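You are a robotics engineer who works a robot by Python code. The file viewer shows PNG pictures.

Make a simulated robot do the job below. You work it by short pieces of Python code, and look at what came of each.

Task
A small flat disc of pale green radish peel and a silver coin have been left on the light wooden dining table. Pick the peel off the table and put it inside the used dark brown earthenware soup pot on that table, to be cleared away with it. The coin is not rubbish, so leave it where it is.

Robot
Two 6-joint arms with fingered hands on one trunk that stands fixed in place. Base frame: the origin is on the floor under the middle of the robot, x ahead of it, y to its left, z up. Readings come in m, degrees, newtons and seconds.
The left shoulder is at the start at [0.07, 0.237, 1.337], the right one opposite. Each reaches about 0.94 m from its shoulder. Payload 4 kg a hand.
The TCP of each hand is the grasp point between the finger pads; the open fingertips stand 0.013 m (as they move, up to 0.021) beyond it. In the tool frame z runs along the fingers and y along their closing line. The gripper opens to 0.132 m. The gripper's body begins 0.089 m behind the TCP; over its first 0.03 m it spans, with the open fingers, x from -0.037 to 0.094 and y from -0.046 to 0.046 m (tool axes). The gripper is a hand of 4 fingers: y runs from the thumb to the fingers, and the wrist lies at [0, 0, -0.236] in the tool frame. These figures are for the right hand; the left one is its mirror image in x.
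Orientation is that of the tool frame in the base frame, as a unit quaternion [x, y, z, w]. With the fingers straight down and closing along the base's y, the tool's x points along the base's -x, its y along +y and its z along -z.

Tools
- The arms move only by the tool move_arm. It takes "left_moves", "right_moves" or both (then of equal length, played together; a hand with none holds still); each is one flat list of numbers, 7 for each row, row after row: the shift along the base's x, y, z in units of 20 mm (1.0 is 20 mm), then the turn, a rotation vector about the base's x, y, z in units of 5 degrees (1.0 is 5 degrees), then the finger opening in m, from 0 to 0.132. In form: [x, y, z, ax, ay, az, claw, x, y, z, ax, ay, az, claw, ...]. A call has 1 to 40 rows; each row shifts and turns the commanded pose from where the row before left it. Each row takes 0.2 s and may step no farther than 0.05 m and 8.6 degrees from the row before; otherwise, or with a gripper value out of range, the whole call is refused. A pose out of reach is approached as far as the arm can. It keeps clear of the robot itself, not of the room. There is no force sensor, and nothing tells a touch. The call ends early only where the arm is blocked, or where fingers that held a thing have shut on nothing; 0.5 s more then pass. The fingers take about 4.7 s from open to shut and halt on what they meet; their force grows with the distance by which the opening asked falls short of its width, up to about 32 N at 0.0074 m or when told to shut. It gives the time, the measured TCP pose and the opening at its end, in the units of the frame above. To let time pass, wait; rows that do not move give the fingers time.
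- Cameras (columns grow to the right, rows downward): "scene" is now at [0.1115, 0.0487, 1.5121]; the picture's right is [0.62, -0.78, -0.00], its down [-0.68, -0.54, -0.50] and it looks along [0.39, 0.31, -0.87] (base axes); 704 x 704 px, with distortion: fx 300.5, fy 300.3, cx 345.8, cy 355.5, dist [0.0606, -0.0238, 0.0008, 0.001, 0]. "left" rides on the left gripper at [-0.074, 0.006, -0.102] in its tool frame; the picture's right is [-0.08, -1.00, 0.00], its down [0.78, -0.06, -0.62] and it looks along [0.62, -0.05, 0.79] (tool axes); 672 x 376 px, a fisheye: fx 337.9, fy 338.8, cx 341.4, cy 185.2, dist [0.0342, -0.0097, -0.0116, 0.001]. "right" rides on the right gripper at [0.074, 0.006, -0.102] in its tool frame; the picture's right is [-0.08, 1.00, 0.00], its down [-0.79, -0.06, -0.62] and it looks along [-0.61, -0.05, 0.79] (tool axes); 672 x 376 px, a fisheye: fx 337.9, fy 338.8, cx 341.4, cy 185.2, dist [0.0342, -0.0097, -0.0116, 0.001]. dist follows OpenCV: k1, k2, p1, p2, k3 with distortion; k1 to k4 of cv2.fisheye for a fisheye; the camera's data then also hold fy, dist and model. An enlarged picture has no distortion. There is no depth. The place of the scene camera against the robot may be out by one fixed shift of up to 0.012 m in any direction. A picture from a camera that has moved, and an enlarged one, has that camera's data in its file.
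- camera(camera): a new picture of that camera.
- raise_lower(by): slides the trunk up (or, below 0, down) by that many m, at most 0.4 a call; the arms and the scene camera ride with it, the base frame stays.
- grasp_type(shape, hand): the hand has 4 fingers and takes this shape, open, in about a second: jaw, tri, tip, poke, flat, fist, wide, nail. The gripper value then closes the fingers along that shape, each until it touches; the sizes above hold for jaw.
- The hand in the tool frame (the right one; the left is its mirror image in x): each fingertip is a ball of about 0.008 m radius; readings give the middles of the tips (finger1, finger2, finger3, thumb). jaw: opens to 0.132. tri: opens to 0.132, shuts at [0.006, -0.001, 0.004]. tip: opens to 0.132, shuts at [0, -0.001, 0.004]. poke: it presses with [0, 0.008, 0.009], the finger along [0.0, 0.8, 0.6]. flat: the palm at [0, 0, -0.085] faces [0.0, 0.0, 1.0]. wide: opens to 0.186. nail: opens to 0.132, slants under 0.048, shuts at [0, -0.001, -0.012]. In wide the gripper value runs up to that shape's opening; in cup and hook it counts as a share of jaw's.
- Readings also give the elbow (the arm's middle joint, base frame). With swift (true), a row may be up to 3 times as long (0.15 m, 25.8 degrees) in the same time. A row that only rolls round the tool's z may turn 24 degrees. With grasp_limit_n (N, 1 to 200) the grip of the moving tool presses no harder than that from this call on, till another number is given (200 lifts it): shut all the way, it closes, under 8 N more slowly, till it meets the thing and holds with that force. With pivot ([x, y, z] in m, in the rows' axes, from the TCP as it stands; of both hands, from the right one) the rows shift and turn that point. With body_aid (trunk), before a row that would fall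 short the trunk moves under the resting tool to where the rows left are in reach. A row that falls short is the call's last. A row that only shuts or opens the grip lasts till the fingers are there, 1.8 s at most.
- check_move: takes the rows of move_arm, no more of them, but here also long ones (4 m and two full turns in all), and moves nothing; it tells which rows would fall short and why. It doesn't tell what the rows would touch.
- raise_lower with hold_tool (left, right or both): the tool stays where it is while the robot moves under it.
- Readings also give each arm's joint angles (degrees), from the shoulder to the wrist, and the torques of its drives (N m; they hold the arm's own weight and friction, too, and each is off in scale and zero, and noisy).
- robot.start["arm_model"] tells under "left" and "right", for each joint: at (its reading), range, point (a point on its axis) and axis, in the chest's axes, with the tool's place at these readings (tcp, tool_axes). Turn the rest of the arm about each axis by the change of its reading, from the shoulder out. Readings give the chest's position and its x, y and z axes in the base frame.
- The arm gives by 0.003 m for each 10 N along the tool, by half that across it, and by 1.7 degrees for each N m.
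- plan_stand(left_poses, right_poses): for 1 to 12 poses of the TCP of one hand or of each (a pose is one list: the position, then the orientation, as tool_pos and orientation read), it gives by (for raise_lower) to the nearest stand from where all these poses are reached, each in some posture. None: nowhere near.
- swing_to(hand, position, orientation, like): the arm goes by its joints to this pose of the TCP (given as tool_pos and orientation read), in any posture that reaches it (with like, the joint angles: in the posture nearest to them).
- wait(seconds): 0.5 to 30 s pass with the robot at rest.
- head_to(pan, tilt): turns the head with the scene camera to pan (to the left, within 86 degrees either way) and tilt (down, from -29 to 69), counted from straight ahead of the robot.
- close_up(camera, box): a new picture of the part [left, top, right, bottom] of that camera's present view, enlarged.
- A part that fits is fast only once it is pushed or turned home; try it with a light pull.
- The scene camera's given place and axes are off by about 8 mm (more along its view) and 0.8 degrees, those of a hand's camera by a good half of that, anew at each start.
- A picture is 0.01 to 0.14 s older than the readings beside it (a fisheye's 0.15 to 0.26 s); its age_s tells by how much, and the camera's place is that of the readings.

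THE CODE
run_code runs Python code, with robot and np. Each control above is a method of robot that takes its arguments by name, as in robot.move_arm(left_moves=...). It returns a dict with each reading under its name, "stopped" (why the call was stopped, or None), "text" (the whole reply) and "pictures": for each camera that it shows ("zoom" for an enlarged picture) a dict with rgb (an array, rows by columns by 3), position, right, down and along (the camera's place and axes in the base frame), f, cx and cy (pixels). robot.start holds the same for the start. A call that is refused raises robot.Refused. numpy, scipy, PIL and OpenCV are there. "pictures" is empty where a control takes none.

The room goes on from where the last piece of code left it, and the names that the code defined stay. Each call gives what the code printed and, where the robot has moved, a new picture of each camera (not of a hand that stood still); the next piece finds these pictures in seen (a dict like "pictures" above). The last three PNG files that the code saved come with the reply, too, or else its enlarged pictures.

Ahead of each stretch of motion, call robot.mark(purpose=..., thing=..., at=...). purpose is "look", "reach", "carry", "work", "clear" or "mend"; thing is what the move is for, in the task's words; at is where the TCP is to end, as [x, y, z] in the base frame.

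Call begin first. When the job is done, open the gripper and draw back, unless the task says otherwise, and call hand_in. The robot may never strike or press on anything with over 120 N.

Request:
begin()

```text
The code runs in /workdir/runs/start0.
clock: 0.0
left_tool_pos: [0.4208, 0.5305, 0.9766]
left_orientation: [0.0, 1.0, -0.001, 0.0]
left_grip_width: 0.1319
left_shape: jaw
left_fingertips: [[-0.023, 0.074, 0.0047], [-0.0001, 0.0744, 0.0053], [0.0232, 0.0743, 0.0049], [-0.0004, -0.0759, 0.0045]]
left_joint angles: [-12.7, 81.6, 0.0, 105.4, -101.5, 80.0, -74.6]
left_joint torques: [9.9, 16.58, 1.67, 1.05, -0.13, 0.03, -0.12]
left_elbow: [0.0873, 0.5911, 1.2827]
right_tool_pos: [0.699, -0.2368, 0.8341]
right_orientation: [0.0, 1.0, 0.0, 0.001]
right_grip_width: 0.132
right_shape: jaw
right_fingertips: [[0.023, 0.0743, 0.0052], [-0.0008, 0.0741, 0.005], [-0.0235, 0.0739, 0.0046], [-0.0006, -0.075, 0.0045]]
right_joint angles: [48.7, 0.0, 0.0, 37.5, 0.0, -86.2, -90.0]
right_joint torques: [20.89, 0.13, 1.79, 11.99, 0.31, 0.0, 0.08]
right_elbow: [0.3605, -0.2388, 1.1245]
trunk travel left (down, up): [-0.82, 0.12]
chest position: [0.0002, 0.0012, 1.337]
chest axes: [[1.0, 0.0001, -0.0003], [-0.0001, 1.0, -0.0001], [0.0003, 0.0001, 1.0]]
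head pan, tilt: [38.5, 60.0]
at 0 s; pictures: scene, right, left
```

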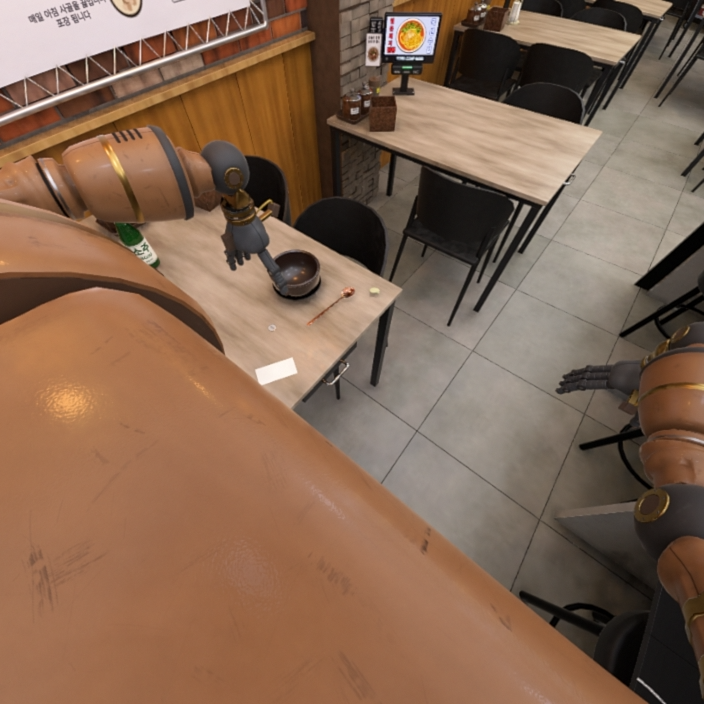

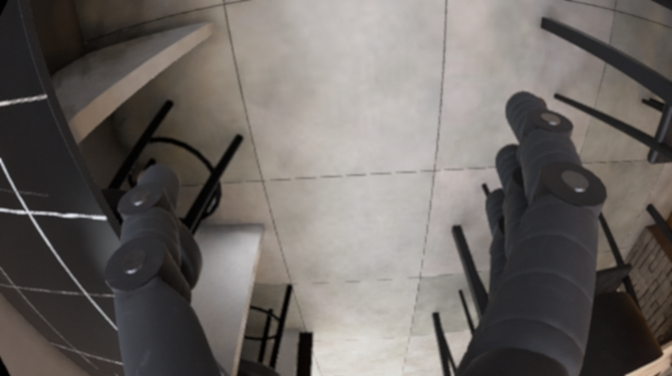

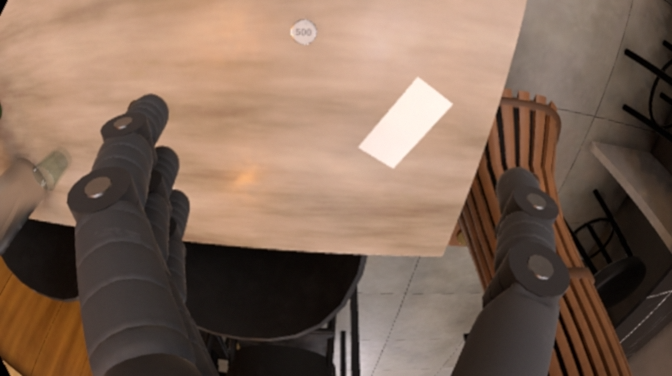

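```python
import cv2
from PIL import Image
print(robot.start.keys())
for k,v in robot.start['pictures'].items():
    print(k,{a:b for a,b in v.items() if a!='rgb'})
print(robot.start['arm_model'])
z1=robot.close_up(camera='scene',box=[250,225,410,385])
z2=robot.close_up(camera='scene',box=[330,250,420,340])
z3=robot.close_up(camera='scene',box=[250,225,350,325])
for z in (z1,z2,z3):
    print({a:b for a,b in z['pictures']['zoom'].items() if a!='rgb'}, z['pictures']['zoom']['rgb'].shape)
```

```text
dict_keys(['stopped', 'text', 'clock', 'left_tool_pos', 'left_orientation', 'left_grip_width', 'left_shape', 'left_fingertips', 'left_joint angles', 'left_joint torques', 'left_elbow', 'right_tool_pos', 'right_orientation', 'right_grip_width', 'right_shape', 'right_fingertips', 'right_joint angles', 'right_joint torques', 'right_elbow', 'trunk travel left (down, up)', 'chest position', 'chest axes', 'head pan, tilt', 'pictures', 'arm_model'])
scene {'position': array([0.1115, 0.0487, 1.5121]), 'right': array([ 6.226e-01, -7.826e-01, -1.000e-04]), 'down': array([-0.6776, -0.539 , -0.5003]), 'along': array([ 0.3914,  0.3115, -0.8659]), 'f': 300.5, 'cx': 345.8, 'cy': 355.5, 'fy': 300.3, 'dist': array([ 0.0606, -0.0238,  0.0008,  0.001 ,  0.    ]), 'model': 'radial', 'age_s': 0.02}
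right {'position': array([ 0.625 , -0.2307,  0.9363]), 'right': array([ 7.77e-02,  9.97e-01, -5.00e-04]), 'down': array([ 0.7846, -0.0608,  0.617 ]), 'along': array([ 0.615 , -0.0484, -0.787 ]), 'f': 337.9, 'cx': 341.4, 'cy': 185.2, 'fy': 338.8, 'dist': array([ 0.0342, -0.0097, -0.0116,  0.001 ]), 'model': 'fisheye', 'age_s': 0.251}
left {'position': array([0.4943, 0.5376, 1.0798]), 'right': array([ 7.660e-02, -9.971e-01, -7.000e-04]), 'down': array([-0.785 , -0.0608,  0.6165]), 'along': array([-0.6146, -0.0467, -0.7874]), 'f': 337.9, 'cx': 341.4, 'cy': 185.2, 'fy': 338.8, 'dist': array([ 0.0342, -0.0097, -0.0116,  0.001 ]), 'model': 'fisheye', 'age_s': 0.215}
{'left': {'at': [-12.71, 81.58, 0.0, 105.37, -101.48, 79.97, -74.56], 'range': [[-66.0, 170.0], [-23.0, 147.0], [0.0, 0.0], [2.0, 144.0], [-164.0, 164.0], [-115.0, 115.0], [-172.0, 172.0]], 'point': [[0.0696, 0.1636, 0.0003], [0.0696, 0.2366, 0.0003], [0.0661, 0.3429, -0.015], [0.0885, 0.5911, -0.0577], [0.1994, 0.5923, -0.0829], [0.4199, 0.5314, -0.1233], [0.4199, 0.5314, -0.1783]], 'axis': [[0.0, -1.0, -0.0001], [0.9756, 0.0, -0.2197], [0.0, 0.0, 0.0], [-0.2173, -0.1464, -0.9651], [-0.9492, 0.2622, 0.174], [0.2663, 0.9639, 0.0002], [-0.0002, -0.0001, 1.0]], 'slides': [False, False, False, False, False, False, False], 'tcp': [0.42, 0.5314, -0.3596], 'tool_axes': [[-1.0, 0.0, -0.0002], [0.0, 1.0, 0.0001], [0.0002, 0.0001, -1.0]]}, 'right': {'at': [48.75, 0.0, 0.0, 37.45, 0.0, -86.19, -89.99], 'range': [[-66.0, 170.0], [-23.0, 147.0], [0.0, 0.0], [2.0, 144.0], [-164.0, 164.0], [-115.0, 115.0], [-172.0, 172.0]], 'point': [[0.0696, -0.1639, 0.0003], [0.0696, -0.2369, 0.0003], [0.1504, -0.2369, -0.0706], [0.3597, -0.2369, -0.2125], [0.4667, -0.2369, -0.2509], [0.6985, -0.2369, -0.2662], [0.6985, -0.2369, -0.3212]], 'axis':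 [[0.0, -1.0, -0.0001], [-0.6592, 0.0001, -0.752], [0.0, 0.0, 0.0], [0.0, -1.0, -0.0001], [0.9978, 0.0, -0.066], [0.0, -1.0, 0.0], [0.0004, 0.0, -1.0]], 'slides': [False, False, False, False, False, False, False], 'tcp': [0.6986, -0.2369, -0.5026], 'tool_axes': [[-1.0, 0.0001, -0.0004], [0.0001, 1.0, 0.0], [0.0004, 0.0, -1.0]]}}
{'position': array([0.1115, 0.0487, 1.5121]), 'right': array([ 6.226e-01, -7.826e-01, -1.000e-04]), 'down': array([-0.6776, -0.539 , -0.5003]), 'along': array([ 0.3914,  0.3115, -0.8659]), 'f': 1328.7, 'cx': 421.1, 'cy': 572.6, 'age_s': 0.02} (704, 704, 3)
{'position': array([0.1115, 0.0487, 1.5121]), 'right': array([ 6.226e-01, -7.826e-01, -1.000e-04]), 'down': array([-0.6776, -0.539 , -0.5003]), 'along': array([ 0.3914,  0.3115, -0.8659]), 'f': 2357.7, 'cx': 124.0, 'cy': 824.4, 'age_s': 0.02} (704, 704, 3)
{'position': array([0.1115, 0.0487, 1.5121]), 'right': array([ 6.226e-01, -7.826e-01, -1.000e-04]), 'down': array([-0.6776, -0.539 , -0.5003]), 'along': array([ 0.3914,  0.3115, -0.8659]), 'f': 2127.8, 'cx': 674.4, 'cy': 917.4, 'age_s': 0.02} (704, 704, 3)
at 0 s; pictures: 002_zoom.png, 003_zoom.png, 004_zoom.png
```

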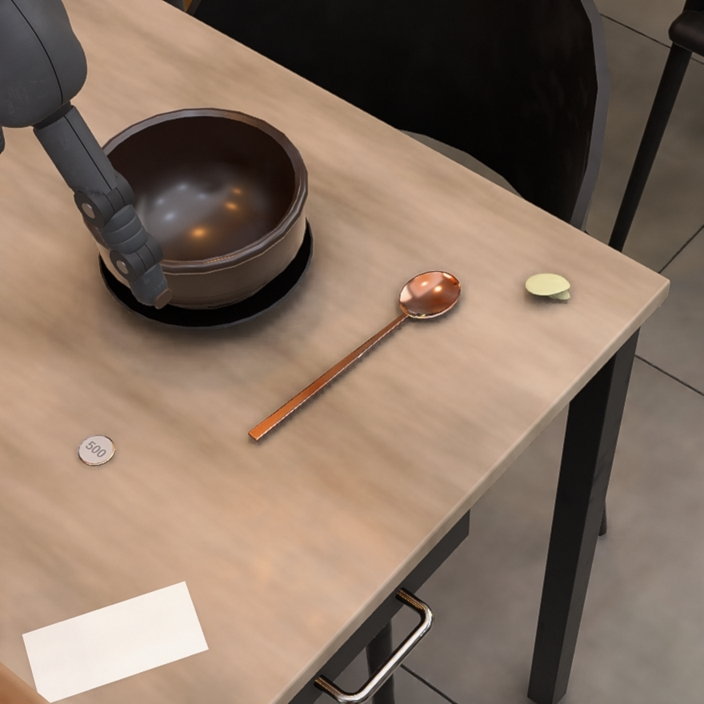

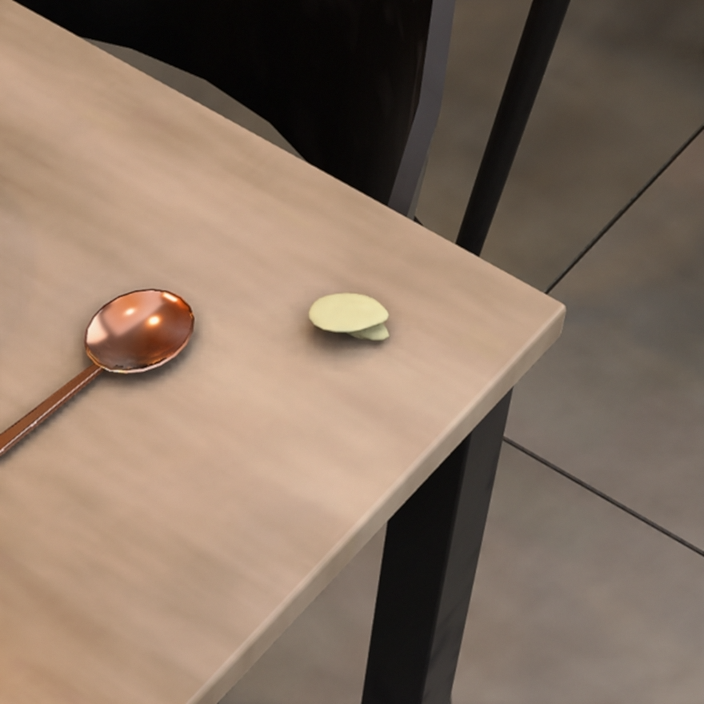

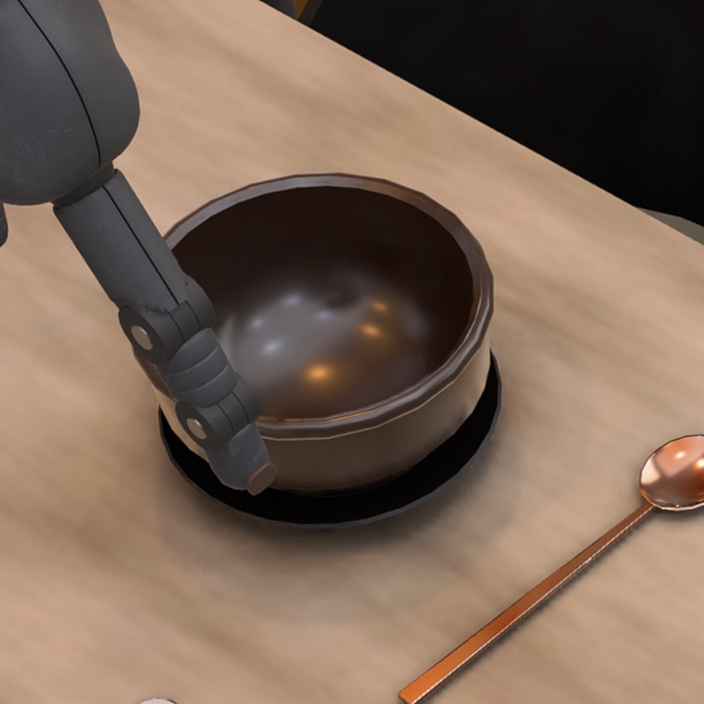

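```python
def ray(p,u,v):
    m=p.get('model')
    K=np.array([[p['f'],0,p['cx']],[0,p.get('fy',p['f']),p['cy']],[0,0,1]],float)
    pt=np.array([[[u,v]]],float)
    if m=='fisheye': x,y=cv2.fisheye.undistortPoints(pt,K,np.array(p['dist'],float).reshape(4,1))[0,0]
    elif m=='radial': x,y=cv2.undistortPoints(pt,K,np.array(p['dist'],float))[0,0]
    else: x,y=(u-p['cx'])/p['f'],(v-p['cy'])/p['f']
    d=p['right']*x+p['down']*y+p['along']
    return np.array(p['position']),d/np.linalg.norm(d)
def proj(p,P):
    d=np.array(P)-p['position']; c=np.array([d@p['right'],d@p['down'],d@p['along']])
    m=p.get('model')
    K=np.array([[p['f'],0,p['cx']],[0,p.get('fy',p['f']),p['cy']],[0,0,1]],float)
    if m=='fisheye': return cv2.fisheye.projectPoints(c.reshape(1,1,3),np.zeros(3),np.zeros(3),K,np.array(p['dist'],float).reshape(4,1))[0][0,0]
    if m=='radial': return cv2.projectPoints(c.reshape(1,1,3),np.zeros(3),np.zeros(3),K,np.array(p['dist'],float))[0][0,0]
    return np.array([p['f']*c[0]/c[2]+p['cx'],p['f']*c[1]/c[2]+p['cy']])
def tri(rs):
    A=np.zeros((3,3));b=np.zeros(3)
    for o,d in rs:
        M=np.eye(3)-np.outer(d,d);A+=M;b+=M@o
    P=np.linalg.solve(A,b)
    return P,[np.linalg.norm(np.cross(P-o,d)) for o,d in rs]
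def onz(p,u,v,z):
    o,d=ray(p,u,v);return o+d*(z-o[2])/d[2]
np.set_printoptions(precision=4,suppress=True)
Z1=z1['pictures']['zoom'];Z2=z2['pictures']['zoom'];Z3=z3['pictures']['zoom']
L0=robot.start['pictures']['left'];S0=robot.start['pictures']['scene']
print('coin',tri([ray(Z1,97,450),ray(L0,303.5,32)]))
for a,b in [((185,582),(417,77)),((208,649),(453,104)),((23,635),(359,148))]:
    print(tri([ray(Z1,*a),ray(L0,*b)]))
z4=robot.close_up(camera='scene',box=[360,277,390,307])
z5=robot.close_up(camera='left',box=[270,0,470,190])
Z4=z4['pictures']['zoom'];Z5=z5['pictures']['zoom']
print(Z5['rgb'].shape)
```

```text
coin (array([0.4081, 0.5768, 0.719 ]), [np.float64(0.007188572575580198), np.float64(0.00718857257558033)])
(array([0.368 , 0.449 , 0.7225]), [np.float64(0.007958973557349565), np.float64(0.007958973557349458)])
(array([0.3405, 0.4004, 0.7245]), [np.float64(0.008727596191066814), np.float64(0.008727596191066861)])
(array([0.2693, 0.5043, 0.7224]), [np.float64(0.007483821719840776), np.float64(0.007483821719840796)])
(672, 672, 3)
at 0 s; pictures: 005_zoom.png, 006_zoom.png
```

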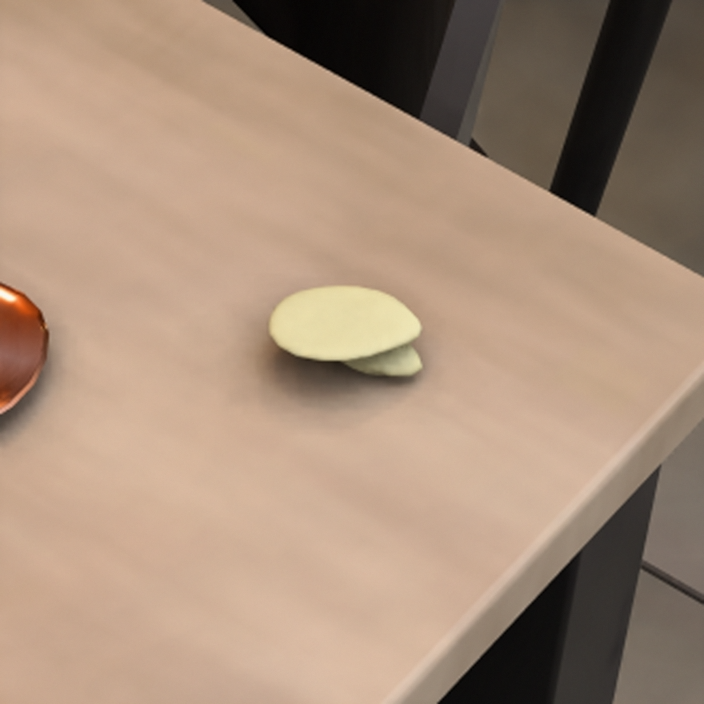

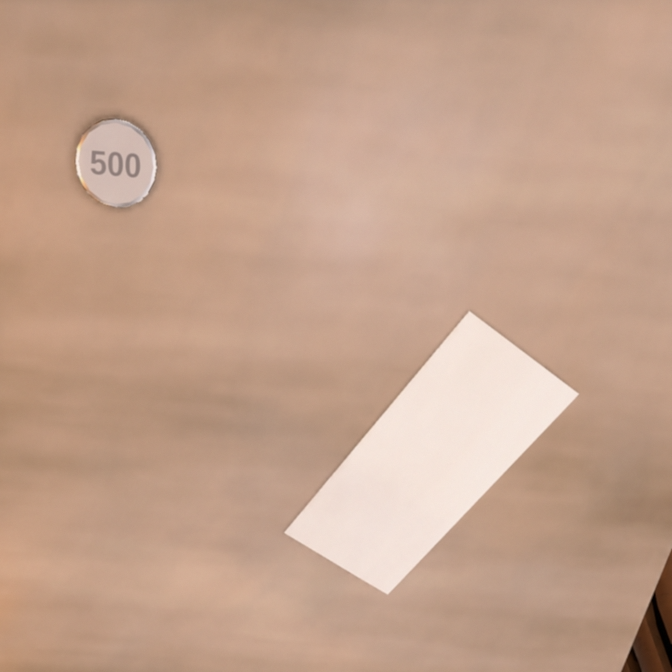

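```python
for zt in (0.72,0.735,0.75):
    print('z',zt)
    a=onz(Z5,75,162,zt);b=onz(Z5,158,164,zt);print(' coin d',np.linalg.norm(a-b),(a+b)/2, onz(Z1,97,450,zt), np.linalg.norm(onz(Z1,78,450,zt)-onz(Z1,115,450,zt)))
    for n,pp in [('paper L',[onz(Z5,*q,zt) for q in [(469,311),(579,394),(388,594),(285,533)]]),('paper S',[onz(Z1,*q,zt) for q in [(185,582),(208,649),(49,702),(23,635)]])]:
        print(' ',n,[round(np.linalg.norm(pp[i]-pp[(i+1)%4]),4) for i in range(4)],np.mean(pp,0))
    print(' peel',[onz(Z4,*q,zt) for q in [(269,326),(421,328),(345,285),(335,361),(422,368),(345,323)]])
    print(' corner',onz(Z2,563,305,zt), 'spoon',onz(Z2,140,330,zt),onz(Z1,252,436,zt))
    print(' saucer',[onz(Z3,*q,zt+0.015) for q in [(160,425),(503,385),(335,527)]])
    print(' rim',[onz(Z3,*q,zt+0.08) for q in [(133,330),(494,290),(320,173),(300,437)]])
    print(' edges',onz(Z1,275,700,zt),onz(Z1,170,0,zt),onz(L0,443,257,zt),onz(L0,526,0,zt))
```

```text
z 0.72
 coin d 0.02772080191177522 [0.4136 0.5711 0.72  ] [0.4034 0.5822 0.72  ] 0.026910791024091912
  paper L [np.float64(0.057), np.float64(0.1142), np.float64(0.0564), np.float64(0.1145)] [0.3098 0.4462 0.72  ]
  paper S [np.float64(0.0551), np.float64(0.1077), np.float64(0.0548), np.float64(0.1126)] [0.3015 0.4598 0.72  ]
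 peel [array([0.7251, 0.4321, 0.72  ]), array([0.7465, 0.4043, 0.72  ]), array([0.7463, 0.4258, 0.72  ]), array([0.726, 0.414, 0.72 ]), array([0.7368, 0.3971, 0.72  ]), array([0.7368, 0.4189, 0.72  ])]
 corner [0.7997 0.3469 0.72  ] spoon [0.6712 0.4851 0.72  ] [0.4828 0.5024 0.72  ]
 saucer [array([0.5235, 0.6966, 0.735 ]), array([0.6474, 0.5831, 0.735 ]), array([0.5295, 0.586 , 0.735 ])]
 rim [array([0.5225, 0.6939, 0.8   ]), array([0.6452, 0.5808, 0.8   ]), array([0.6524, 0.6985, 0.8   ]), array([0.5228, 0.5886, 0.8   ])]
 edges [0.3351 0.3485 0.72  ] [0.8006 0.8912 0.72  ] [0.0723 0.3317 0.72  ] [0.4844 0.3349 0.72  ]
z 0.735
 coin d 0.02656512645686528 [0.417  0.5697 0.735 ] [0.3979 0.5721 0.735 ] 0.026401181296328468
  paper L [np.float64(0.0546), np.float64(0.1095), np.float64(0.0541), np.float64(0.1097)] [0.3175 0.45   0.735 ]
  paper S [np.float64(0.054), np.float64(0.1057), np.float64(0.0538), np.float64(0.1105)] [0.2979 0.452  0.735 ]
 peel [array([0.7135, 0.4249, 0.735 ]), array([0.7345, 0.3976, 0.735 ]), array([0.7343, 0.4186, 0.735 ]), array([0.7144, 0.4071, 0.735 ]), array([0.7249, 0.3905, 0.735 ]), array([0.725 , 0.4119, 0.735 ])]
 corner [0.7867 0.3413 0.735 ] spoon [0.6606 0.4768 0.735 ] [0.4758 0.4938 0.735 ]
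 saucer [array([0.5156, 0.6841, 0.75  ]), array([0.637 , 0.5728, 0.75  ]), array([0.5215, 0.5756, 0.75  ])]
 rim [array([0.5138, 0.6803, 0.815 ]), array([0.634 , 0.5696, 0.815 ]), array([0.641 , 0.6848, 0.815 ]), array([0.5141, 0.5773, 0.815 ])]
 edges [0.3309 0.3428 0.735 ] [0.7876 0.8753 0.735 ] [0.0899 0.3403 0.735 ] [0.4848 0.3434 0.735 ]
z 0.75
 coin d 0.025409451001955116 [0.4204 0.5683 0.75  ] [0.3923 0.562  0.75  ] 0.025891571568565027
  paper L [np.float64(0.0523), np.float64(0.1047), np.float64(0.0517), np.float64(0.1049)] [0.3252 0.4539 0.75  ]
  paper S [np.float64(0.053), np.float64(0.1036), np.float64(0.0527), np.float64(0.1084)] [0.2943 0.4442 0.75  ]
 peel [array([0.7019, 0.4176, 0.75  ]), array([0.7225, 0.3908, 0.75  ]), array([0.7223, 0.4115, 0.75  ]), array([0.7027, 0.4001, 0.75  ]), array([0.7131, 0.3839, 0.75  ]), array([0.7131, 0.4049, 0.75  ])]
 corner [0.7737 0.3356 0.75  ] spoon [0.65   0.4685 0.75  ] [0.4688 0.4852 0.75  ]
 saucer [array([0.5076, 0.6716, 0.765 ]), array([0.6267, 0.5625, 0.765 ]), array([0.5134, 0.5653, 0.765 ])]
 rim [array([0.5052, 0.6667, 0.83  ]), array([0.6227, 0.5584, 0.83  ]), array([0.6296, 0.6711, 0.83  ]), array([0.5054, 0.5659, 0.83  ])]
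 edges [0.3266 0.3371 0.75  ] [0.7745 0.8593 0.75  ] [0.1075 0.3489 0.75  ] [0.4852 0.3518 0.75  ]
at 0 s; pictures: none, as the robot has not moved
```

```python
from scipy.spatial.transform import Rotation as R
R0=R.from_quat([0,1,0,0])
def ori(yaw,lean):
    # lean: fingers point outward (about closing axis)
    return R.from_euler('z',yaw,degrees=True)*R.from_euler('y',-lean,degrees=True)*R0
for lean in (0,5,10,15,20,25,30):
    for yaw in (0,15,40):
        o=ori(yaw,lean)
        try:
            r=robot.plan_stand(left_poses=[[0.74,0.41,0.74]+list(o.as_quat()),[0.73,0.41,0.83]+list(o.as_quat())])
            print(lean,yaw,o.apply([0,0,1]),r['text'][:200])
        except Exception as e: print(lean,yaw,e)
```

```text
0 0 [ 0.  0. -1.] by: None
0 15 [ 0.  0. -1.] by: None
0 40 [ 0.  0. -1.] by: None
5 0 [ 0.0872  0.     -0.9962] by: None
5 15 [ 0.0842  0.0226 -0.9962] by: None
5 40 [ 0.0668  0.056  -0.9962] by: None
10 0 [ 0.1736  0.     -0.9848] by: -0.3
10 15 [ 0.1677  0.0449 -0.9848] by: -0.3
10 40 [ 0.133   0.1116 -0.9848] by: -0.3
15 0 [ 0.2588  0.     -0.9659] by: -0.3
15 15 [ 0.25    0.067  -0.9659] by: -0.3
15 40 [ 0.1983  0.1664 -0.9659] by: -0.3
20 0 [ 0.342   0.     -0.9397] by: -0.3
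20 15 [ 0.3304  0.0885 -0.9397] by: -0.3
20 40 [ 0.262   0.2198 -0.9397] by: -0.3
25 0 [ 0.4226  0.     -0.9063] by: -0.3
25 15 [ 0.4082  0.1094 -0.9063] by: -0.3
25 40 [ 0.3237  0.2717 -0.9063] by: -0.3
30 0 [ 0.5    0.    -0.866] by: -0.3
30 15 [ 0.483   0.1294 -0.866 ] by: -0.3
30 40 [ 0.383   0.3214 -0.866 ] by: -0.3
at 0 s; pictures: scene
```

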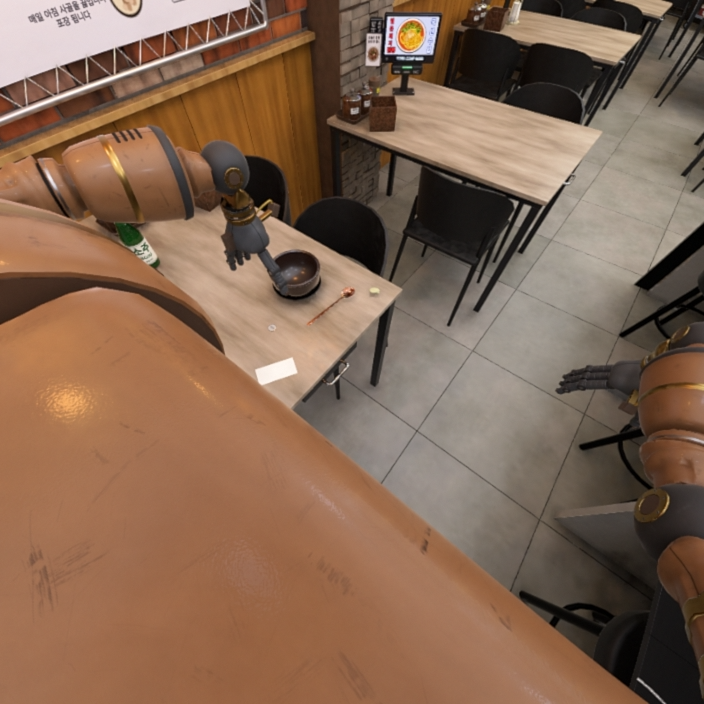

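```python
from scipy.optimize import least_squares
AM=robot.start['arm_model']['left']
def fk(q,chest_z):
    T=np.eye(4);pts=[]
    for i in range(7):
        p=np.array(AM['point'][i]);a=np.array(AM['axis'][i])
        pts.append(T[:3,:3]@p+T[:3,3])
        if np.linalg.norm(a)<.5: continue
        Rm=R.from_rotvec(a/np.linalg.norm(a)*np.radians(q[i]-AM['at'][i])).as_matrix()
        Ti=np.eye(4);Ti[:3,:3]=Rm;Ti[:3,3]=p-Rm@p
        T=T@Ti
    c=np.array([0,0,chest_z])
    return T[:3,:3]@np.array(AM['tcp'])+T[:3,3]+c, R.from_matrix(T[:3,:3]@np.array(AM['tool_axes']).T), np.array(pts)+c
idx=[0,1,3,4,5,6]
def ik(P,O,cz,q0):
    def f(x):
        q=np.zeros(7);q[idx]=x
        p,o,_=fk(q,cz)
        return np.r_[p-P,0.2*(o*O.inv()).as_rotvec()]
    rg=np.array(AM['range'])[idx]
    s=least_squares(f,np.clip(np.array(q0)[idx],rg[:,0]+.01,rg[:,1]-.01),bounds=(rg[:,0],rg[:,1]))
    q=np.zeros(7);q[idx]=s.x
    return q,np.linalg.norm(s.fun)
for by in (-0.2,-0.25,-0.3,-0.35):
    cz=1.337+by
    q=np.array(AM['at'])
    print('by',by)
    for n,P,O in [('start',[0.4208,0.5305,0.9766],R0),('pre',[0.72,0.41,0.83],ori(15,8)),('g8',[0.74,0.41,0.735],ori(15,8)),('g4',[0.74,0.41,0.735],ori(15,4)),('g0',[0.735,0.41,0.735],ori(15,0)),('pot',[0.59,0.63,0.88],ori(15,5)),('pot in',[0.59,0.63,0.80],ori(15,5))]:
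        q,e=ik(np.array(P),O,cz,q)
        print('  ',n,np.round(q,1),round(e,4),fk(q,cz)[2][3])
print('bottle',onz(S0,153,264,0.73))
Rr=robot.start['pictures']['right']
for z in (0.7,0.75,0.85): print('counter',onz(Rr,45,60,z),onz(Rr,110,230,z),onz(S0,655,595,z),onz(S0,633,690,z))
print('panel',tri([ray(Rr,212,24),ray(S0,556,512)]))
print('stool',tri([ray(Rr,240,137),ray(S0,580,447)]))
za=robot.close_up(camera='scene',box=[420,300,704,704])
```

```text
by -0.2
   start [ 12.   90.    0.  106.4 -86.5 102.7 -73.3] 0.0058 [0.1001 0.595  1.1438]
   pre [  52.5   19.1    0.    59.8 -164.   104.1  -84.5] 0.0152 [0.3572 0.3538 0.9558]
   g8 [  52.1   17.5    0.    44.3 -164.    88.1  -87.7] 0.021 [0.3586 0.3447 0.9523]
   g4 [  55.8   17.5    0.    37.9 -164.    88.6  -88.8] 0.0246 [0.3698 0.3441 0.9708]
   g0 [  58.1   17.5    0.    33.8 -164.    90.1  -89.3] 0.0276 [0.3761 0.3444 0.983 ]
   pot [  48.3   45.     0.    61.5 -147.9  110.6  -96.7] 0.0 [0.2796 0.4899 0.9921]
   pot in [  41.7   43.5    0.    58.5 -146.9  101.5  -96.9] 0.0 [0.2657 0.4833 0.9639]
by -0.25
   start [ 11.4 100.3   0.  105.2 -77.   98.3 -74.9] 0.0 [0.0874 0.5891 1.1566]
   pre [  56.1   19.5    0.    61.5 -164.   109.4  -84.2] 0.016 [0.3676 0.3561 0.9251]
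   g8 [  53.6   18.1    0.    49.9 -164.    95.1  -86.5] 0.0205 [0.3624 0.3482 0.9106]
   g4 [  57.    18.     0.    43.9 -164.    95.8  -87.4] 0.0239 [0.3724 0.3475 0.9279]
   g0 [  59.2   18.     0.    39.8 -164.    97.4  -88. ] 0.0267 [0.3784 0.3476 0.9399]
   pot [  53.5   45.3    0.    61.8 -149.5  115.   -97.5] 0.0036 [0.2907 0.4914 0.9625]
   pot in [  45.4   44.6    0.    60.8 -147.2  107.3  -96.5] 0.0 [0.2731 0.4884 0.9306]
by -0.3
   start [  7.9 113.1   0.  101.7 -65.8  93.2 -79.2] 0.0 [0.0811 0.5662 1.1809]
   pre [-44.8 147.    0.   80.6  -9.3  34.3 -96.7] 0.0822 [0.3034 0.4317 1.2287]
   g8 [ -56.4  147.     0.    76.9    6.1   27.1 -111.9] 0.0968 [0.337  0.4318 1.1779]
   g4 [ -57.1  147.     0.    74.7    5.8   31.3 -110.7] 0.1029 [0.3388 0.4318 1.1746]
   g0 [ -57.5  147.     0.    73.1    4.8   35.4 -108.9] 0.1065 [0.3399 0.4318 1.1725]
   pot [-43.3 135.9   0.   59.8 -31.8  65.8 -97. ] 0.0 [0.2687 0.4861 1.2031]
   pot in [-51.  135.    0.   61.6 -29.6  56.9 -97.8] 0.0 [0.2859 0.4902 1.1727]
by -0.35
   start [  6.4 122.2   0.   97.1 -57.3  92.6 -84. ] 0.0 [0.0793 0.5398 1.1806]
   pre [-40.  147.    0.   80.3 -11.5  38.7 -94.3] 0.0838 [0.2865 0.4317 1.1977]
   g8 [ -51.   147.     0.    77.8   -0.6   30.6 -105.2] 0.0937 [0.3227 0.4318 1.1523]
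   g4 [ -51.8  147.     0.    75.5    0.2   34.9 -105. ] 0.1 [0.3251 0.4318 1.1487]
   g0 [ -52.4  147.     0.    73.8    0.    39.1 -103.9] 0.1038 [0.3266 0.4318 1.1461]
   pot [-40.3 137.4   0.   56.6 -31.4  71.7 -97.8] 0.0 [0.2638 0.4794 1.1682]
   pot in [-45.8 135.3   0.   60.9 -31.4  62.4 -97. ] 0.0 [0.2739 0.4886 1.1426]
bottle [0.3326 1.101  0.73  ]
counter [ 0.6468 -0.4999  0.7   ] [ 0.8559 -0.5263  0.7   ] [ 0.4285 -0.5199  0.7   ] [ 0.2477 -0.5268  0.7   ]
counter [ 0.6422 -0.443   0.75  ] [ 0.8071 -0.4638  0.75  ] [ 0.409  -0.4849  0.75  ] [ 0.2393 -0.4913  0.75  ]
counter [ 0.633 -0.329  0.85 ] [ 0.7093 -0.3387  0.85  ] [ 0.37   -0.4149  0.85  ] [ 0.2225 -0.4205  0.85  ]
panel (array([ 0.7629, -0.6234, -0.034 ]), [np.float64(0.004328038627109209), np.float64(0.004328038627109317)])
stool (array([ 1.2854, -0.7222, -0.2849]), [np.float64(0.005918238726660446), np.float64(0.005918238726660447)])
at 0 s; pictures: 029_zoom.png
```

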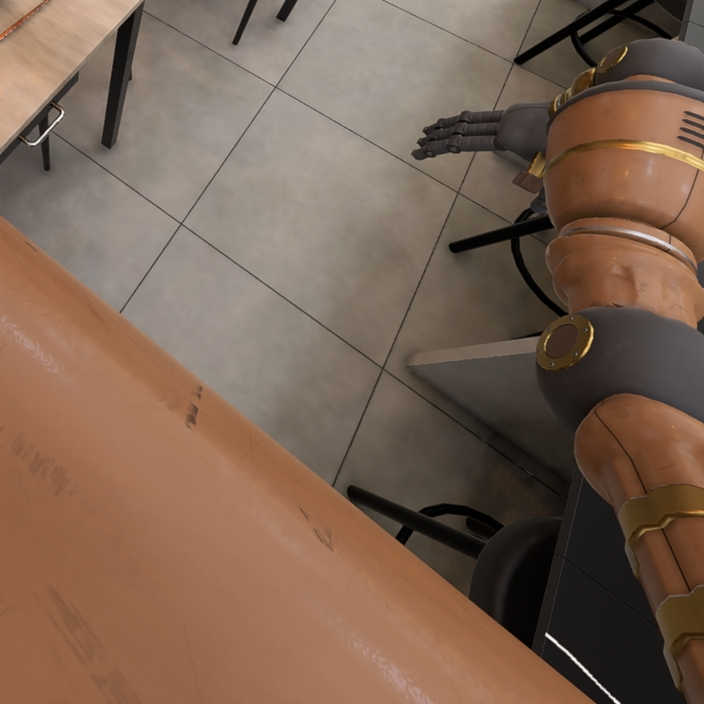

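```python
def ori2(yaw,lx,ly):
    # fingers lean by lx deg toward +x and ly deg toward +y
    return R.from_rotvec(np.radians([ly,-lx,0]))*R.from_euler('z',yaw,degrees=True)*R0
for by in (-0.15,-0.2,-0.25,-0.3):
    cz=1.337+by
    print('by',by)
    for lx in (0,4,8,12):
        s=''
        for ly in (-16,-12,-8,-4,0,4,8,12):
            q,e=ik(np.array([0.74,0.41,0.74]),ori2(0,lx,ly),cz,[52,17,0,44,-160,88,-87])
            s+=f' | {ly}: '+(f'e{q[3]:.0f} r{q[4]:.0f} p{q[5]:.0f}' if e<1e-4 else 'x')
        print('  lx',lx,s)
```

```text
by -0.15
  lx 0  | -16: x | -12: x | -8: x | -4: x | 0: x | 4: x | 8: x | 12: x
  lx 4  | -16: x | -12: x | -8: x | -4: x | 0: x | 4: x | 8: x | 12: x
  lx 8  | -16: x | -12: x | -8: x | -4: x | 0: x | 4: x | 8: x | 12: x
  lx 12  | -16: x | -12: e26 r-154 p77 | -8: e32 r-158 p78 | -4: e36 r-163 p79 | 0: x | 4: x | 8: x | 12: x
by -0.2
  lx 0  | -16: x | -12: x | -8: x | -4: x | 0: x | 4: x | 8: x | 12: x
  lx 4  | -16: x | -12: x | -8: x | -4: x | 0: x | 4: x | 8: x | 12: x
  lx 8  | -16: e14 r-155 p81 | -12: e26 r-157 p85 | -8: e32 r-161 p87 | -4: x | 0: x | 4: x | 8: x | 12: x
  lx 12  | -16: e33 r-150 p85 | -12: e38 r-154 p86 | -8: e42 r-158 p87 | -4: e45 r-163 p87 | 0: x | 4: x | 8: x | 12: x
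by -0.25
  lx 0  | -16: x | -12: x | -8: x | -4: x | 0: x | 4: x | 8: x | 12: x
  lx 4  | -16: x | -12: e19 r-161 p90 | -8: x | -4: x | 0: x | 4: x | 8: x | 12: x
  lx 8  | -16: e30 r-153 p92 | -12: e36 r-157 p93 | -8: e39 r-161 p94 | -4: x | 0: x | 4: x | 8: x | 12: x
  lx 12  | -16: e41 r-149 p93 | -12: e45 r-153 p93 | -8: e48 r-158 p94 | -4: e50 r-162 p94 | 0: x | 4: x | 8: x | 12: x
by -0.3
  lx 0  | -16: x | -12: x | -8: x | -4: x | 0: x | 4: x | 8: x | 12: x
  lx 4  | -16: e21 r-158 p96 | -12: e28 r-161 p98 | -8: x | -4: x | 0: x | 4: x | 8: x | 12: x
  lx 8  | -16: e36 r-153 p99 | -12: e40 r-157 p100 | -8: e44 r-161 p100 | -4: x | 0: x | 4: x | 8: x | 12: x
  lx 12  | -16: e45 r-149 p99 | -12: e48 r-154 p99 | -8: e51 r-158 p100 | -4: e54 r-162 p100 | 0: x | 4: x | 8: x | 12: x
at 0 s; pictures: none, as the robot has not moved
```

```python
def rows_to(P0,O0,P1,O1,g0,g1,n,ease=True):
    t=np.linspace(0,1,n+1)
    s=(1-np.cos(np.pi*t))/2*0.7+0.3*t if ease else t
    rv=(O1*O0.inv()).as_rotvec(degrees=True);d=np.array(P1)-np.array(P0)
    out=[]
    for i in range(n):
        ds=s[i+1]-s[i]
        out+=list(d*ds/0.02)+list(rv*ds/5)+[g0+(g1-g0)*t[i+1]]
    return [float(x) for x in out]
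def pose(r): return np.array(r['left_tool_pos']),R.from_quat(r['left_orientation'])
P0,O0=pose(robot.start)
Og=ori(-45,12)
print(Og.as_matrix())
Ppre=np.array([0.735,0.412,0.735])-0.085*Og.apply([0,0,1])
P1=Ppre+[0,0,0.22]
print(P1)
rows=rows_to(P0,O0,P1,Og,0.125,0.055,13)
print(robot.check_move(left_moves=rows)['text'])
q=np.array(AM['at'])
for s in np.linspace(0,1,6):
    q,e=ik(P0+(P1-P0)*s,R.from_rotvec((Og*O0.inv()).as_rotvec()*s)*O0,1.337,q);print(np.round(q,1),round(e,4))
print(ik(np.array([0.745,0.412,0.73]),Og,1.117,q))
```

```text
[[-0.6917  0.7071  0.147 ]
 [ 0.6917  0.7071 -0.147 ]
 [-0.2079  0.     -0.9781]]
[0.7225 0.4245 1.0381]
every row is in reach
left fingertips at the last pose, as now bent (base frame): [[0.791, 0.461, 1.039], [0.775, 0.477, 1.034], [0.759, 0.493, 1.029], [0.669, 0.371, 1.035]]
[ -11.7   80.2    0.   105.2 -102.4   81.3  -74.8] 0.0
[  11.    56.     0.    99.1 -121.2  103.7  -90.9] 0.0
[  24.2   43.3    0.    91.2 -133.5  110.8 -106. ] 0.0
[  35.1   34.2    0.    81.2 -143.4  112.1 -120.3] 0.0
[  45.6   27.2    0.    68.3 -151.2  109.5 -133.7] 0.0
[  57.6   21.7    0.    50.1 -157.3  102.9 -146.6] 0.0
(array([  60.7886,   18.3076,    0.    ,   30.2223, -160.6986,   86.3863,
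       -150.884 ]), np.float64(2.5660598102754674e-11))
at 0 s; pictures: scene
```

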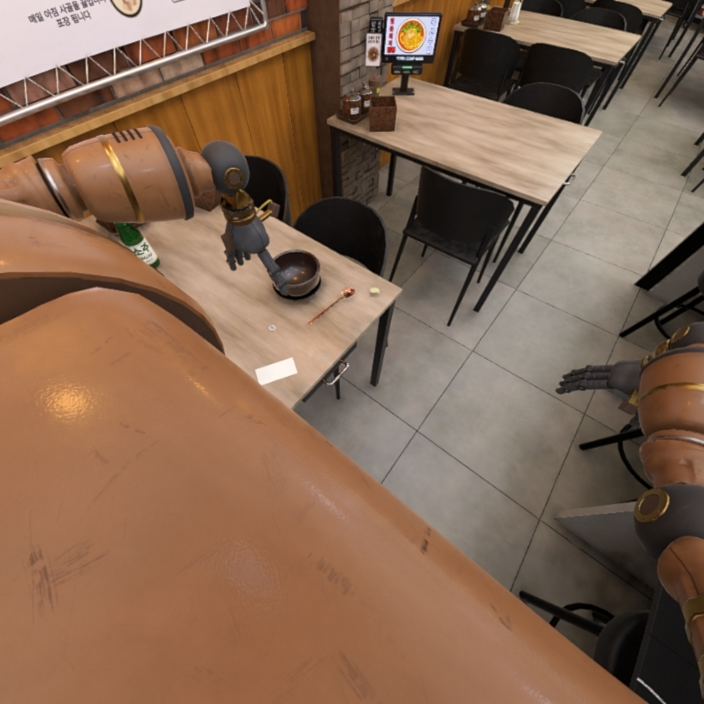

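```python
robot.mark(purpose='reach',thing='radish peel',at=[0.735,0.412,0.74])
r=robot.grasp_type(shape='nail',hand='left')
print(r['text'])
P0,O0=pose(r)
rows=rows_to(P0,O0,P1,Og,0.13,0.058,13)
r=robot.move_arm(left_moves=rows)
print(r['text'])
print(r['pictures'].keys())
```

```text
clock: 0.9
left_tool_pos: [0.4207, 0.5305, 0.9766]
left_orientation: [0.0, 1.0, -0.001, 0.0]
left_grip_width: 0.132
left_shape: nail
left_fingertips: [[-0.023, 0.0994, -0.0097], [-0.0001, 0.0744, 0.0053], [0.0221, 0.0989, -0.0093], [-0.0001, -0.0756, 0.0031]]
left_joint angles: [-12.7, 81.6, 0.0, 105.4, -101.5, 80.0, -74.6]
left_joint torques: [9.99, 16.57, 1.57, 1.17, -0.16, 0.04, -0.12]
left_elbow: [0.0873, 0.5911, 1.2827]
right_tool_pos: [0.699, -0.2369, 0.8342]
right_orientation: [0.0, 1.0, 0.0, 0.001]
right_grip_width: 0.132
right_shape: jaw
right_fingertips: [[0.023, 0.0743, 0.0052], [-0.0008, 0.0741, 0.005], [-0.0235, 0.0739, 0.0046], [-0.0006, -0.075, 0.0045]]
right_joint angles: [48.7, 0.0, 0.0, 37.5, 0.0, -86.2, -90.0]
right_joint torques: [20.7, 0.39, 1.88, 12.24, 0.35, 0.01, 0.05]
right_elbow: [0.3605, -0.2388, 1.1245]
trunk travel left (down, up): [-0.82, 0.12]
chest position: [0.0002, 0.0011, 1.337]
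chest axes: [[1.0, 0.0001, -0.0003], [-0.0001, 1.0, -0.0001], [0.0003, 0.0001, 1.0]]
head pan, tilt: [38.5, 60.0]
clock: 4.1
left_tool_pos: [0.7221, 0.4251, 1.0376]
left_orientation: [0.379, 0.92, -0.039, 0.097]
left_grip_width: 0.06
left_shape: nail
left_fingertips: [[-0.0228, 0.1023, -0.0118], [0.0002, 0.0319, -0.0021], [0.0227, 0.1002, -0.0099], [0.0002, -0.0352, -0.0048]]
left_joint angles: [57.4, 21.7, 0.0, 50.6, -157.3, 102.9, -146.3]
left_joint torques: [25.41, 5.0, 1.83, 7.59, 0.02, -0.18, -0.21]
left_elbow: [0.368, 0.3702, 1.1853]
right_tool_pos: [0.6988, -0.2372, 0.8343]
right_orientation: [0.0, 1.0, 0.0, 0.001]
right_grip_width: 0.132
right_shape: jaw
right_fingertips: [[0.023, 0.0743, 0.0052], [-0.0008, 0.0741, 0.005], [-0.0235, 0.0739, 0.0046], [-0.0006, -0.075, 0.0045]]
right_joint angles: [48.7, 0.0, 0.0, 37.5, 0.0, -86.2, -90.0]
right_joint torques: [21.17, 0.55, 1.93, 11.81, 0.35, -0.01, 0.08]
right_elbow: [0.3605, -0.2388, 1.1245]
left joints allow a turn about the tool's z of: [20.0, -310.0]
trunk travel left (down, up): [-0.82, 0.12]
chest position: [0.0002, 0.0011, 1.337]
chest axes: [[1.0, 0.0002, -0.0003], [-0.0002, 1.0, -0.0001], [0.0003, 0.0001, 1.0]]
head pan, tilt: [38.5, 60.0]
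dict_keys([])
at 4 s; pictures: scene, left
```

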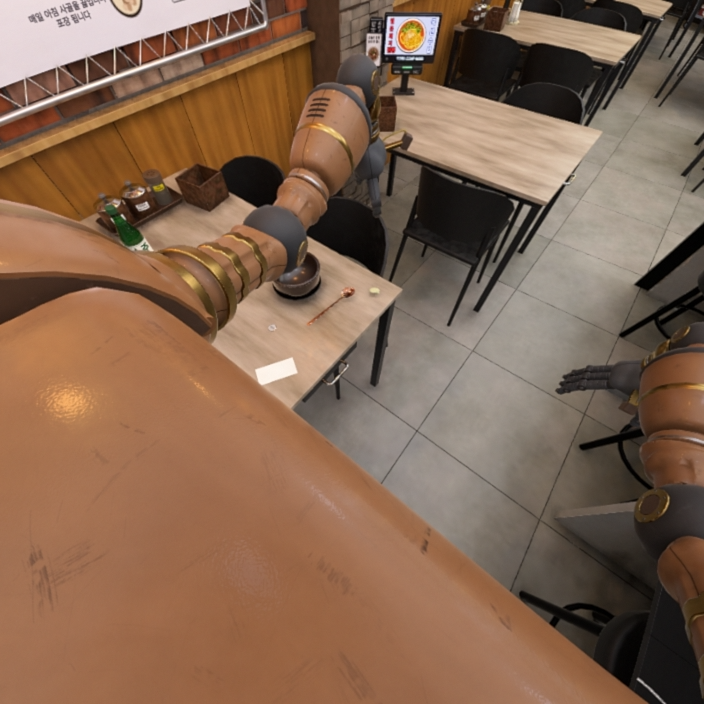

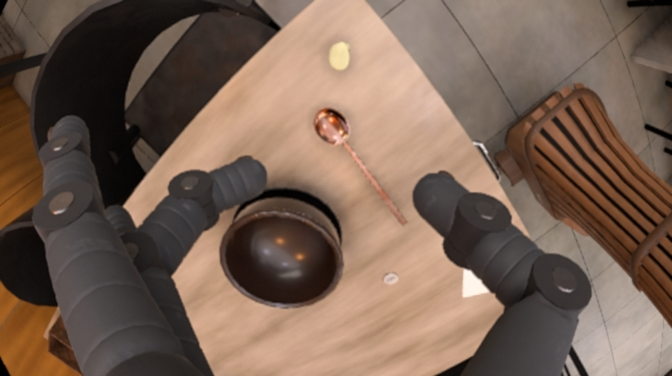

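```python
L1=seen['left'];S1=seen['scene']
print({a:b for a,b in L1.items() if a!='rgb'})
A1=robot.close_up(camera='left',box=[310,26,370,86])['pictures']['zoom']
A2=robot.close_up(camera='left',box=[205,170,355,320])['pictures']['zoom']
A3=robot.close_up(camera='left',box=[300,100,510,310])['pictures']['zoom']
```

```text
{'position': array([0.7641, 0.3944, 1.1529]), 'right': array([-0.6491, -0.7605,  0.016 ]), 'down': array([-0.678,  0.588,  0.441]), 'along': array([-0.3448,  0.2754, -0.8973]), 'f': 337.9, 'cx': 341.4, 'cy': 185.2, 'fy': 338.8, 'dist': array([ 0.0342, -0.0097, -0.0116,  0.001 ]), 'model': 'fisheye', 'age_s': 0.218}
at 4 s; pictures: 035_zoom.png, 036_zoom.png, 037_zoom.png
```

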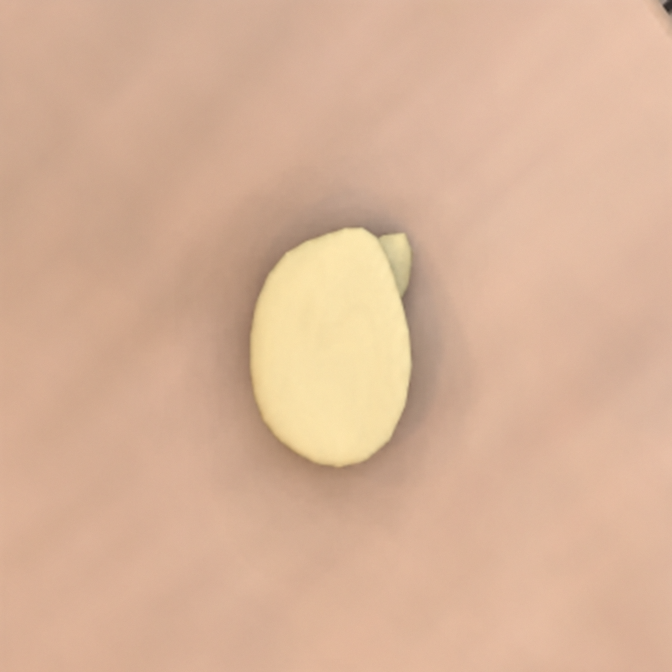

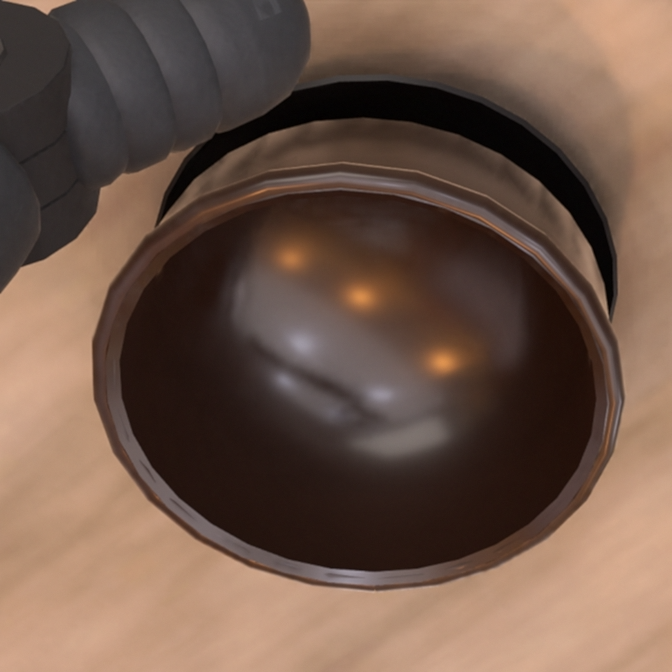

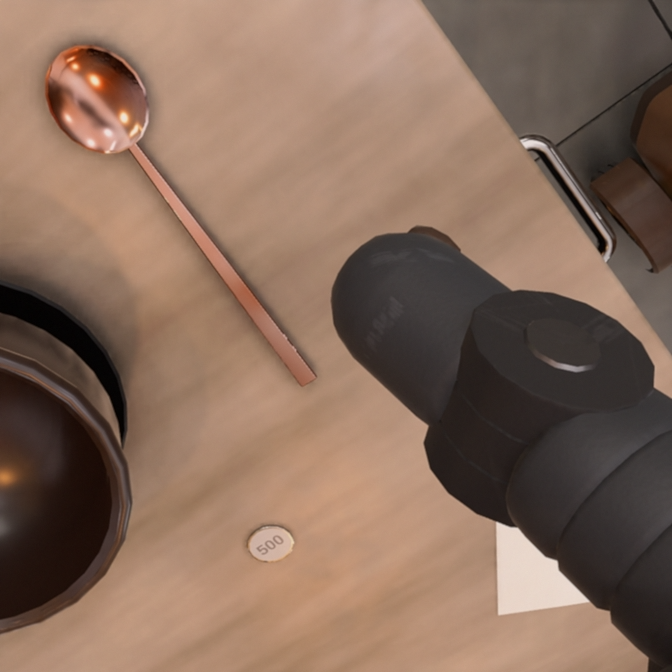

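```python
print('coin',tri([ray(Z5,116.5,163),ray(A3,271,543.5)]), tri([ray(Z1,97,450),ray(A3,271,543.5)]))
print('paper',tri([ray(Z5,285,533),ray(A3,498,614)]))
print('spoon end',tri([ray(Z1,252,436),ray(A3,309,382)]))
print('peel tip',tri([ray(Z4,421,328),ray(A1,362,228)]))
print('flap tip',tri([ray(Z4,422,368),ray(A1,404,234)]))
print('peel mid',tri([ray(Z4,345,323),ray(A1,332,347)]))
for z in (0.73,0.74):
    print(z,[onz(A1,*q,z) for q in [(250,350),(412,360),(355,228),(338,467),(332,347)]])
def circ(pts):
    pts=np.array(pts);A=np.c_[2*pts[:,:2],np.ones(len(pts))];b=(pts[:,:2]**2).sum(1)
    s=np.linalg.lstsq(A,b,rcond=None)[0];return s[:2],np.sqrt(s[2]+s[0]**2+s[1]**2)
rimA=[(93,360),(110,285),(200,198),(345,163),(480,195),(590,290),(624,400),(590,490),(500,560),(375,590),(250,565),(145,495)]
rimS=[(320,173),(400,185),(470,235),(494,295),(465,370),(400,420),(320,438),(240,188),(175,228)]
for z in (0.79,0.80,0.81,0.82,0.83):
    print(z,circ([onz(A2,*q,z) for q in rimA]),circ([onz(Z3,*q,z) for q in rimS]))
```

```text
coin (array([0.4178, 0.5709, 0.7355]), [np.float64(0.0014449910860426973), np.float64(0.0014449910860427307)]) (array([0.4038, 0.581 , 0.7189]), [np.float64(0.0016800538103909064), np.float64(0.001680053810390886)])
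paper (array([0.2852, 0.5023, 0.7358]), [np.float64(0.001688652812058165), np.float64(0.00168865281205821)])
spoon end (array([0.4821, 0.4986, 0.722 ]), [np.float64(0.002401629206967615), np.float64(0.002401629206967463)])
peel tip (array([0.7447, 0.4002, 0.7238]), [np.float64(0.002706757416004688), np.float64(0.002706757416004701)])
flap tip (array([0.7395, 0.3956, 0.718 ]), [np.float64(0.002617947783938635), np.float64(0.0026179477839387536)])
peel mid (array([0.7347, 0.4148, 0.7239]), [np.float64(0.0024663116982316046), np.float64(0.002466311698231422)])
0.73 [array([0.7443, 0.4225, 0.73  ]), array([0.7266, 0.404 , 0.73  ]), array([0.7469, 0.3985, 0.73  ]), array([0.722 , 0.4233, 0.73  ]), array([0.7362, 0.4124, 0.73  ])]
0.74 [array([0.7448, 0.4218, 0.74  ]), array([0.7275, 0.4038, 0.74  ]), array([0.7473, 0.3984, 0.74  ]), array([0.723 , 0.4226, 0.74  ]), array([0.7369, 0.4119, 0.74  ])]
0.79 (array([0.5873, 0.6492]), np.float64(0.08824969834011727)) (array([0.5934, 0.6508]), np.float64(0.08658608990957421))
0.8 (array([0.5922, 0.6422]), np.float64(0.0858179072588276)) (array([0.5867, 0.6425]), np.float64(0.08538700266529634))
0.81 (array([0.5971, 0.6352]), np.float64(0.0833861161775292)) (array([0.58  , 0.6341]), np.float64(0.08418791542101015))
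0.82 (array([0.6019, 0.6281]), np.float64(0.08095432509624013)) (array([0.5733, 0.6258]), np.float64(0.08298882817673))
0.83 (array([0.6068, 0.6211]), np.float64(0.0785225340149521)) (array([0.5667, 0.6174]), np.float64(0.08178974093245076))
at 4 s; pictures: none, as the robot has not moved
```

```python
robot.mark(purpose='reach',thing='radish peel',at=[0.722,0.425,0.818])
r=robot.raise_lower(by=-0.22)
print(r['text'])
L2=robot.camera(camera='left')['pictures']['left']
u,v=proj(L2,[0.737,0.412,0.738]);print(u,v)
B1=robot.close_up(camera='left',box=[int(u-55),int(v-55),int(u+55),int(v+55)])['pictures']['zoom']
B2=robot.close_up(camera='left',box=[190,40,510,360])['pictures']['zoom']
S2=robot.camera(camera='scene')['pictures']['scene']
u,v=proj(S2,[0.737,0.412,0.725]);print(u,v)
B3=robot.close_up(camera='scene',box=[int(u-40),int(v-60),int(u+40),int(v+20)])['pictures']['zoom']
```

```text
clock: 7.3
left_tool_pos: [0.7221, 0.4244, 0.8165]
left_orientation: [0.379, 0.92, -0.039, 0.097]
left_grip_width: 0.0577
left_shape: nail
left_fingertips: [[-0.0226, 0.1028, -0.0122], [-0.0004, 0.0363, -0.0043], [0.0228, 0.1021, -0.0123], [0.0005, -0.0388, -0.005]]
left_joint angles: [57.4, 21.7, 0.0, 50.4, -157.4, 102.9, -146.3]
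left_joint torques: [24.58, 4.63, 1.67, 8.05, 0.14, -0.23, -0.13]
left_elbow: [0.3663, 0.3679, 0.9633]
right_tool_pos: [0.6989, -0.2367, 0.6139]
right_orientation: [0.0, 1.0, 0.0, 0.001]
right_grip_width: 0.132
right_shape: jaw
right_fingertips: [[0.023, 0.0743, 0.0052], [-0.0008, 0.0741, 0.005], [-0.0235, 0.0739, 0.0046], [-0.0006, -0.075, 0.0045]]
right_joint angles: [48.8, 0.0, 0.0, 37.4, 0.0, -86.1, -90.0]
right_joint torques: [20.82, 0.95, 1.87, 11.74, 0.37, 0.09, 0.04]
right_elbow: [0.3605, -0.238, 0.9075]
trunk travel left (down, up): [-0.6, 0.34]
chest position: [0.0005, 0.0007, 1.1164]
chest axes: [[1.0, 0.0002, -0.0001], [-0.0002, 1.0, 0.0], [0.0001, 0.0, 1.0]]
head pan, tilt: [38.5, 60.0]
339.64752204257843 87.52060299783395
383.437721885196 235.75554626478106
at 7 s; pictures: scene, right, left, 040_zoom.png, 041_zoom.png, 043_zoom.png
```

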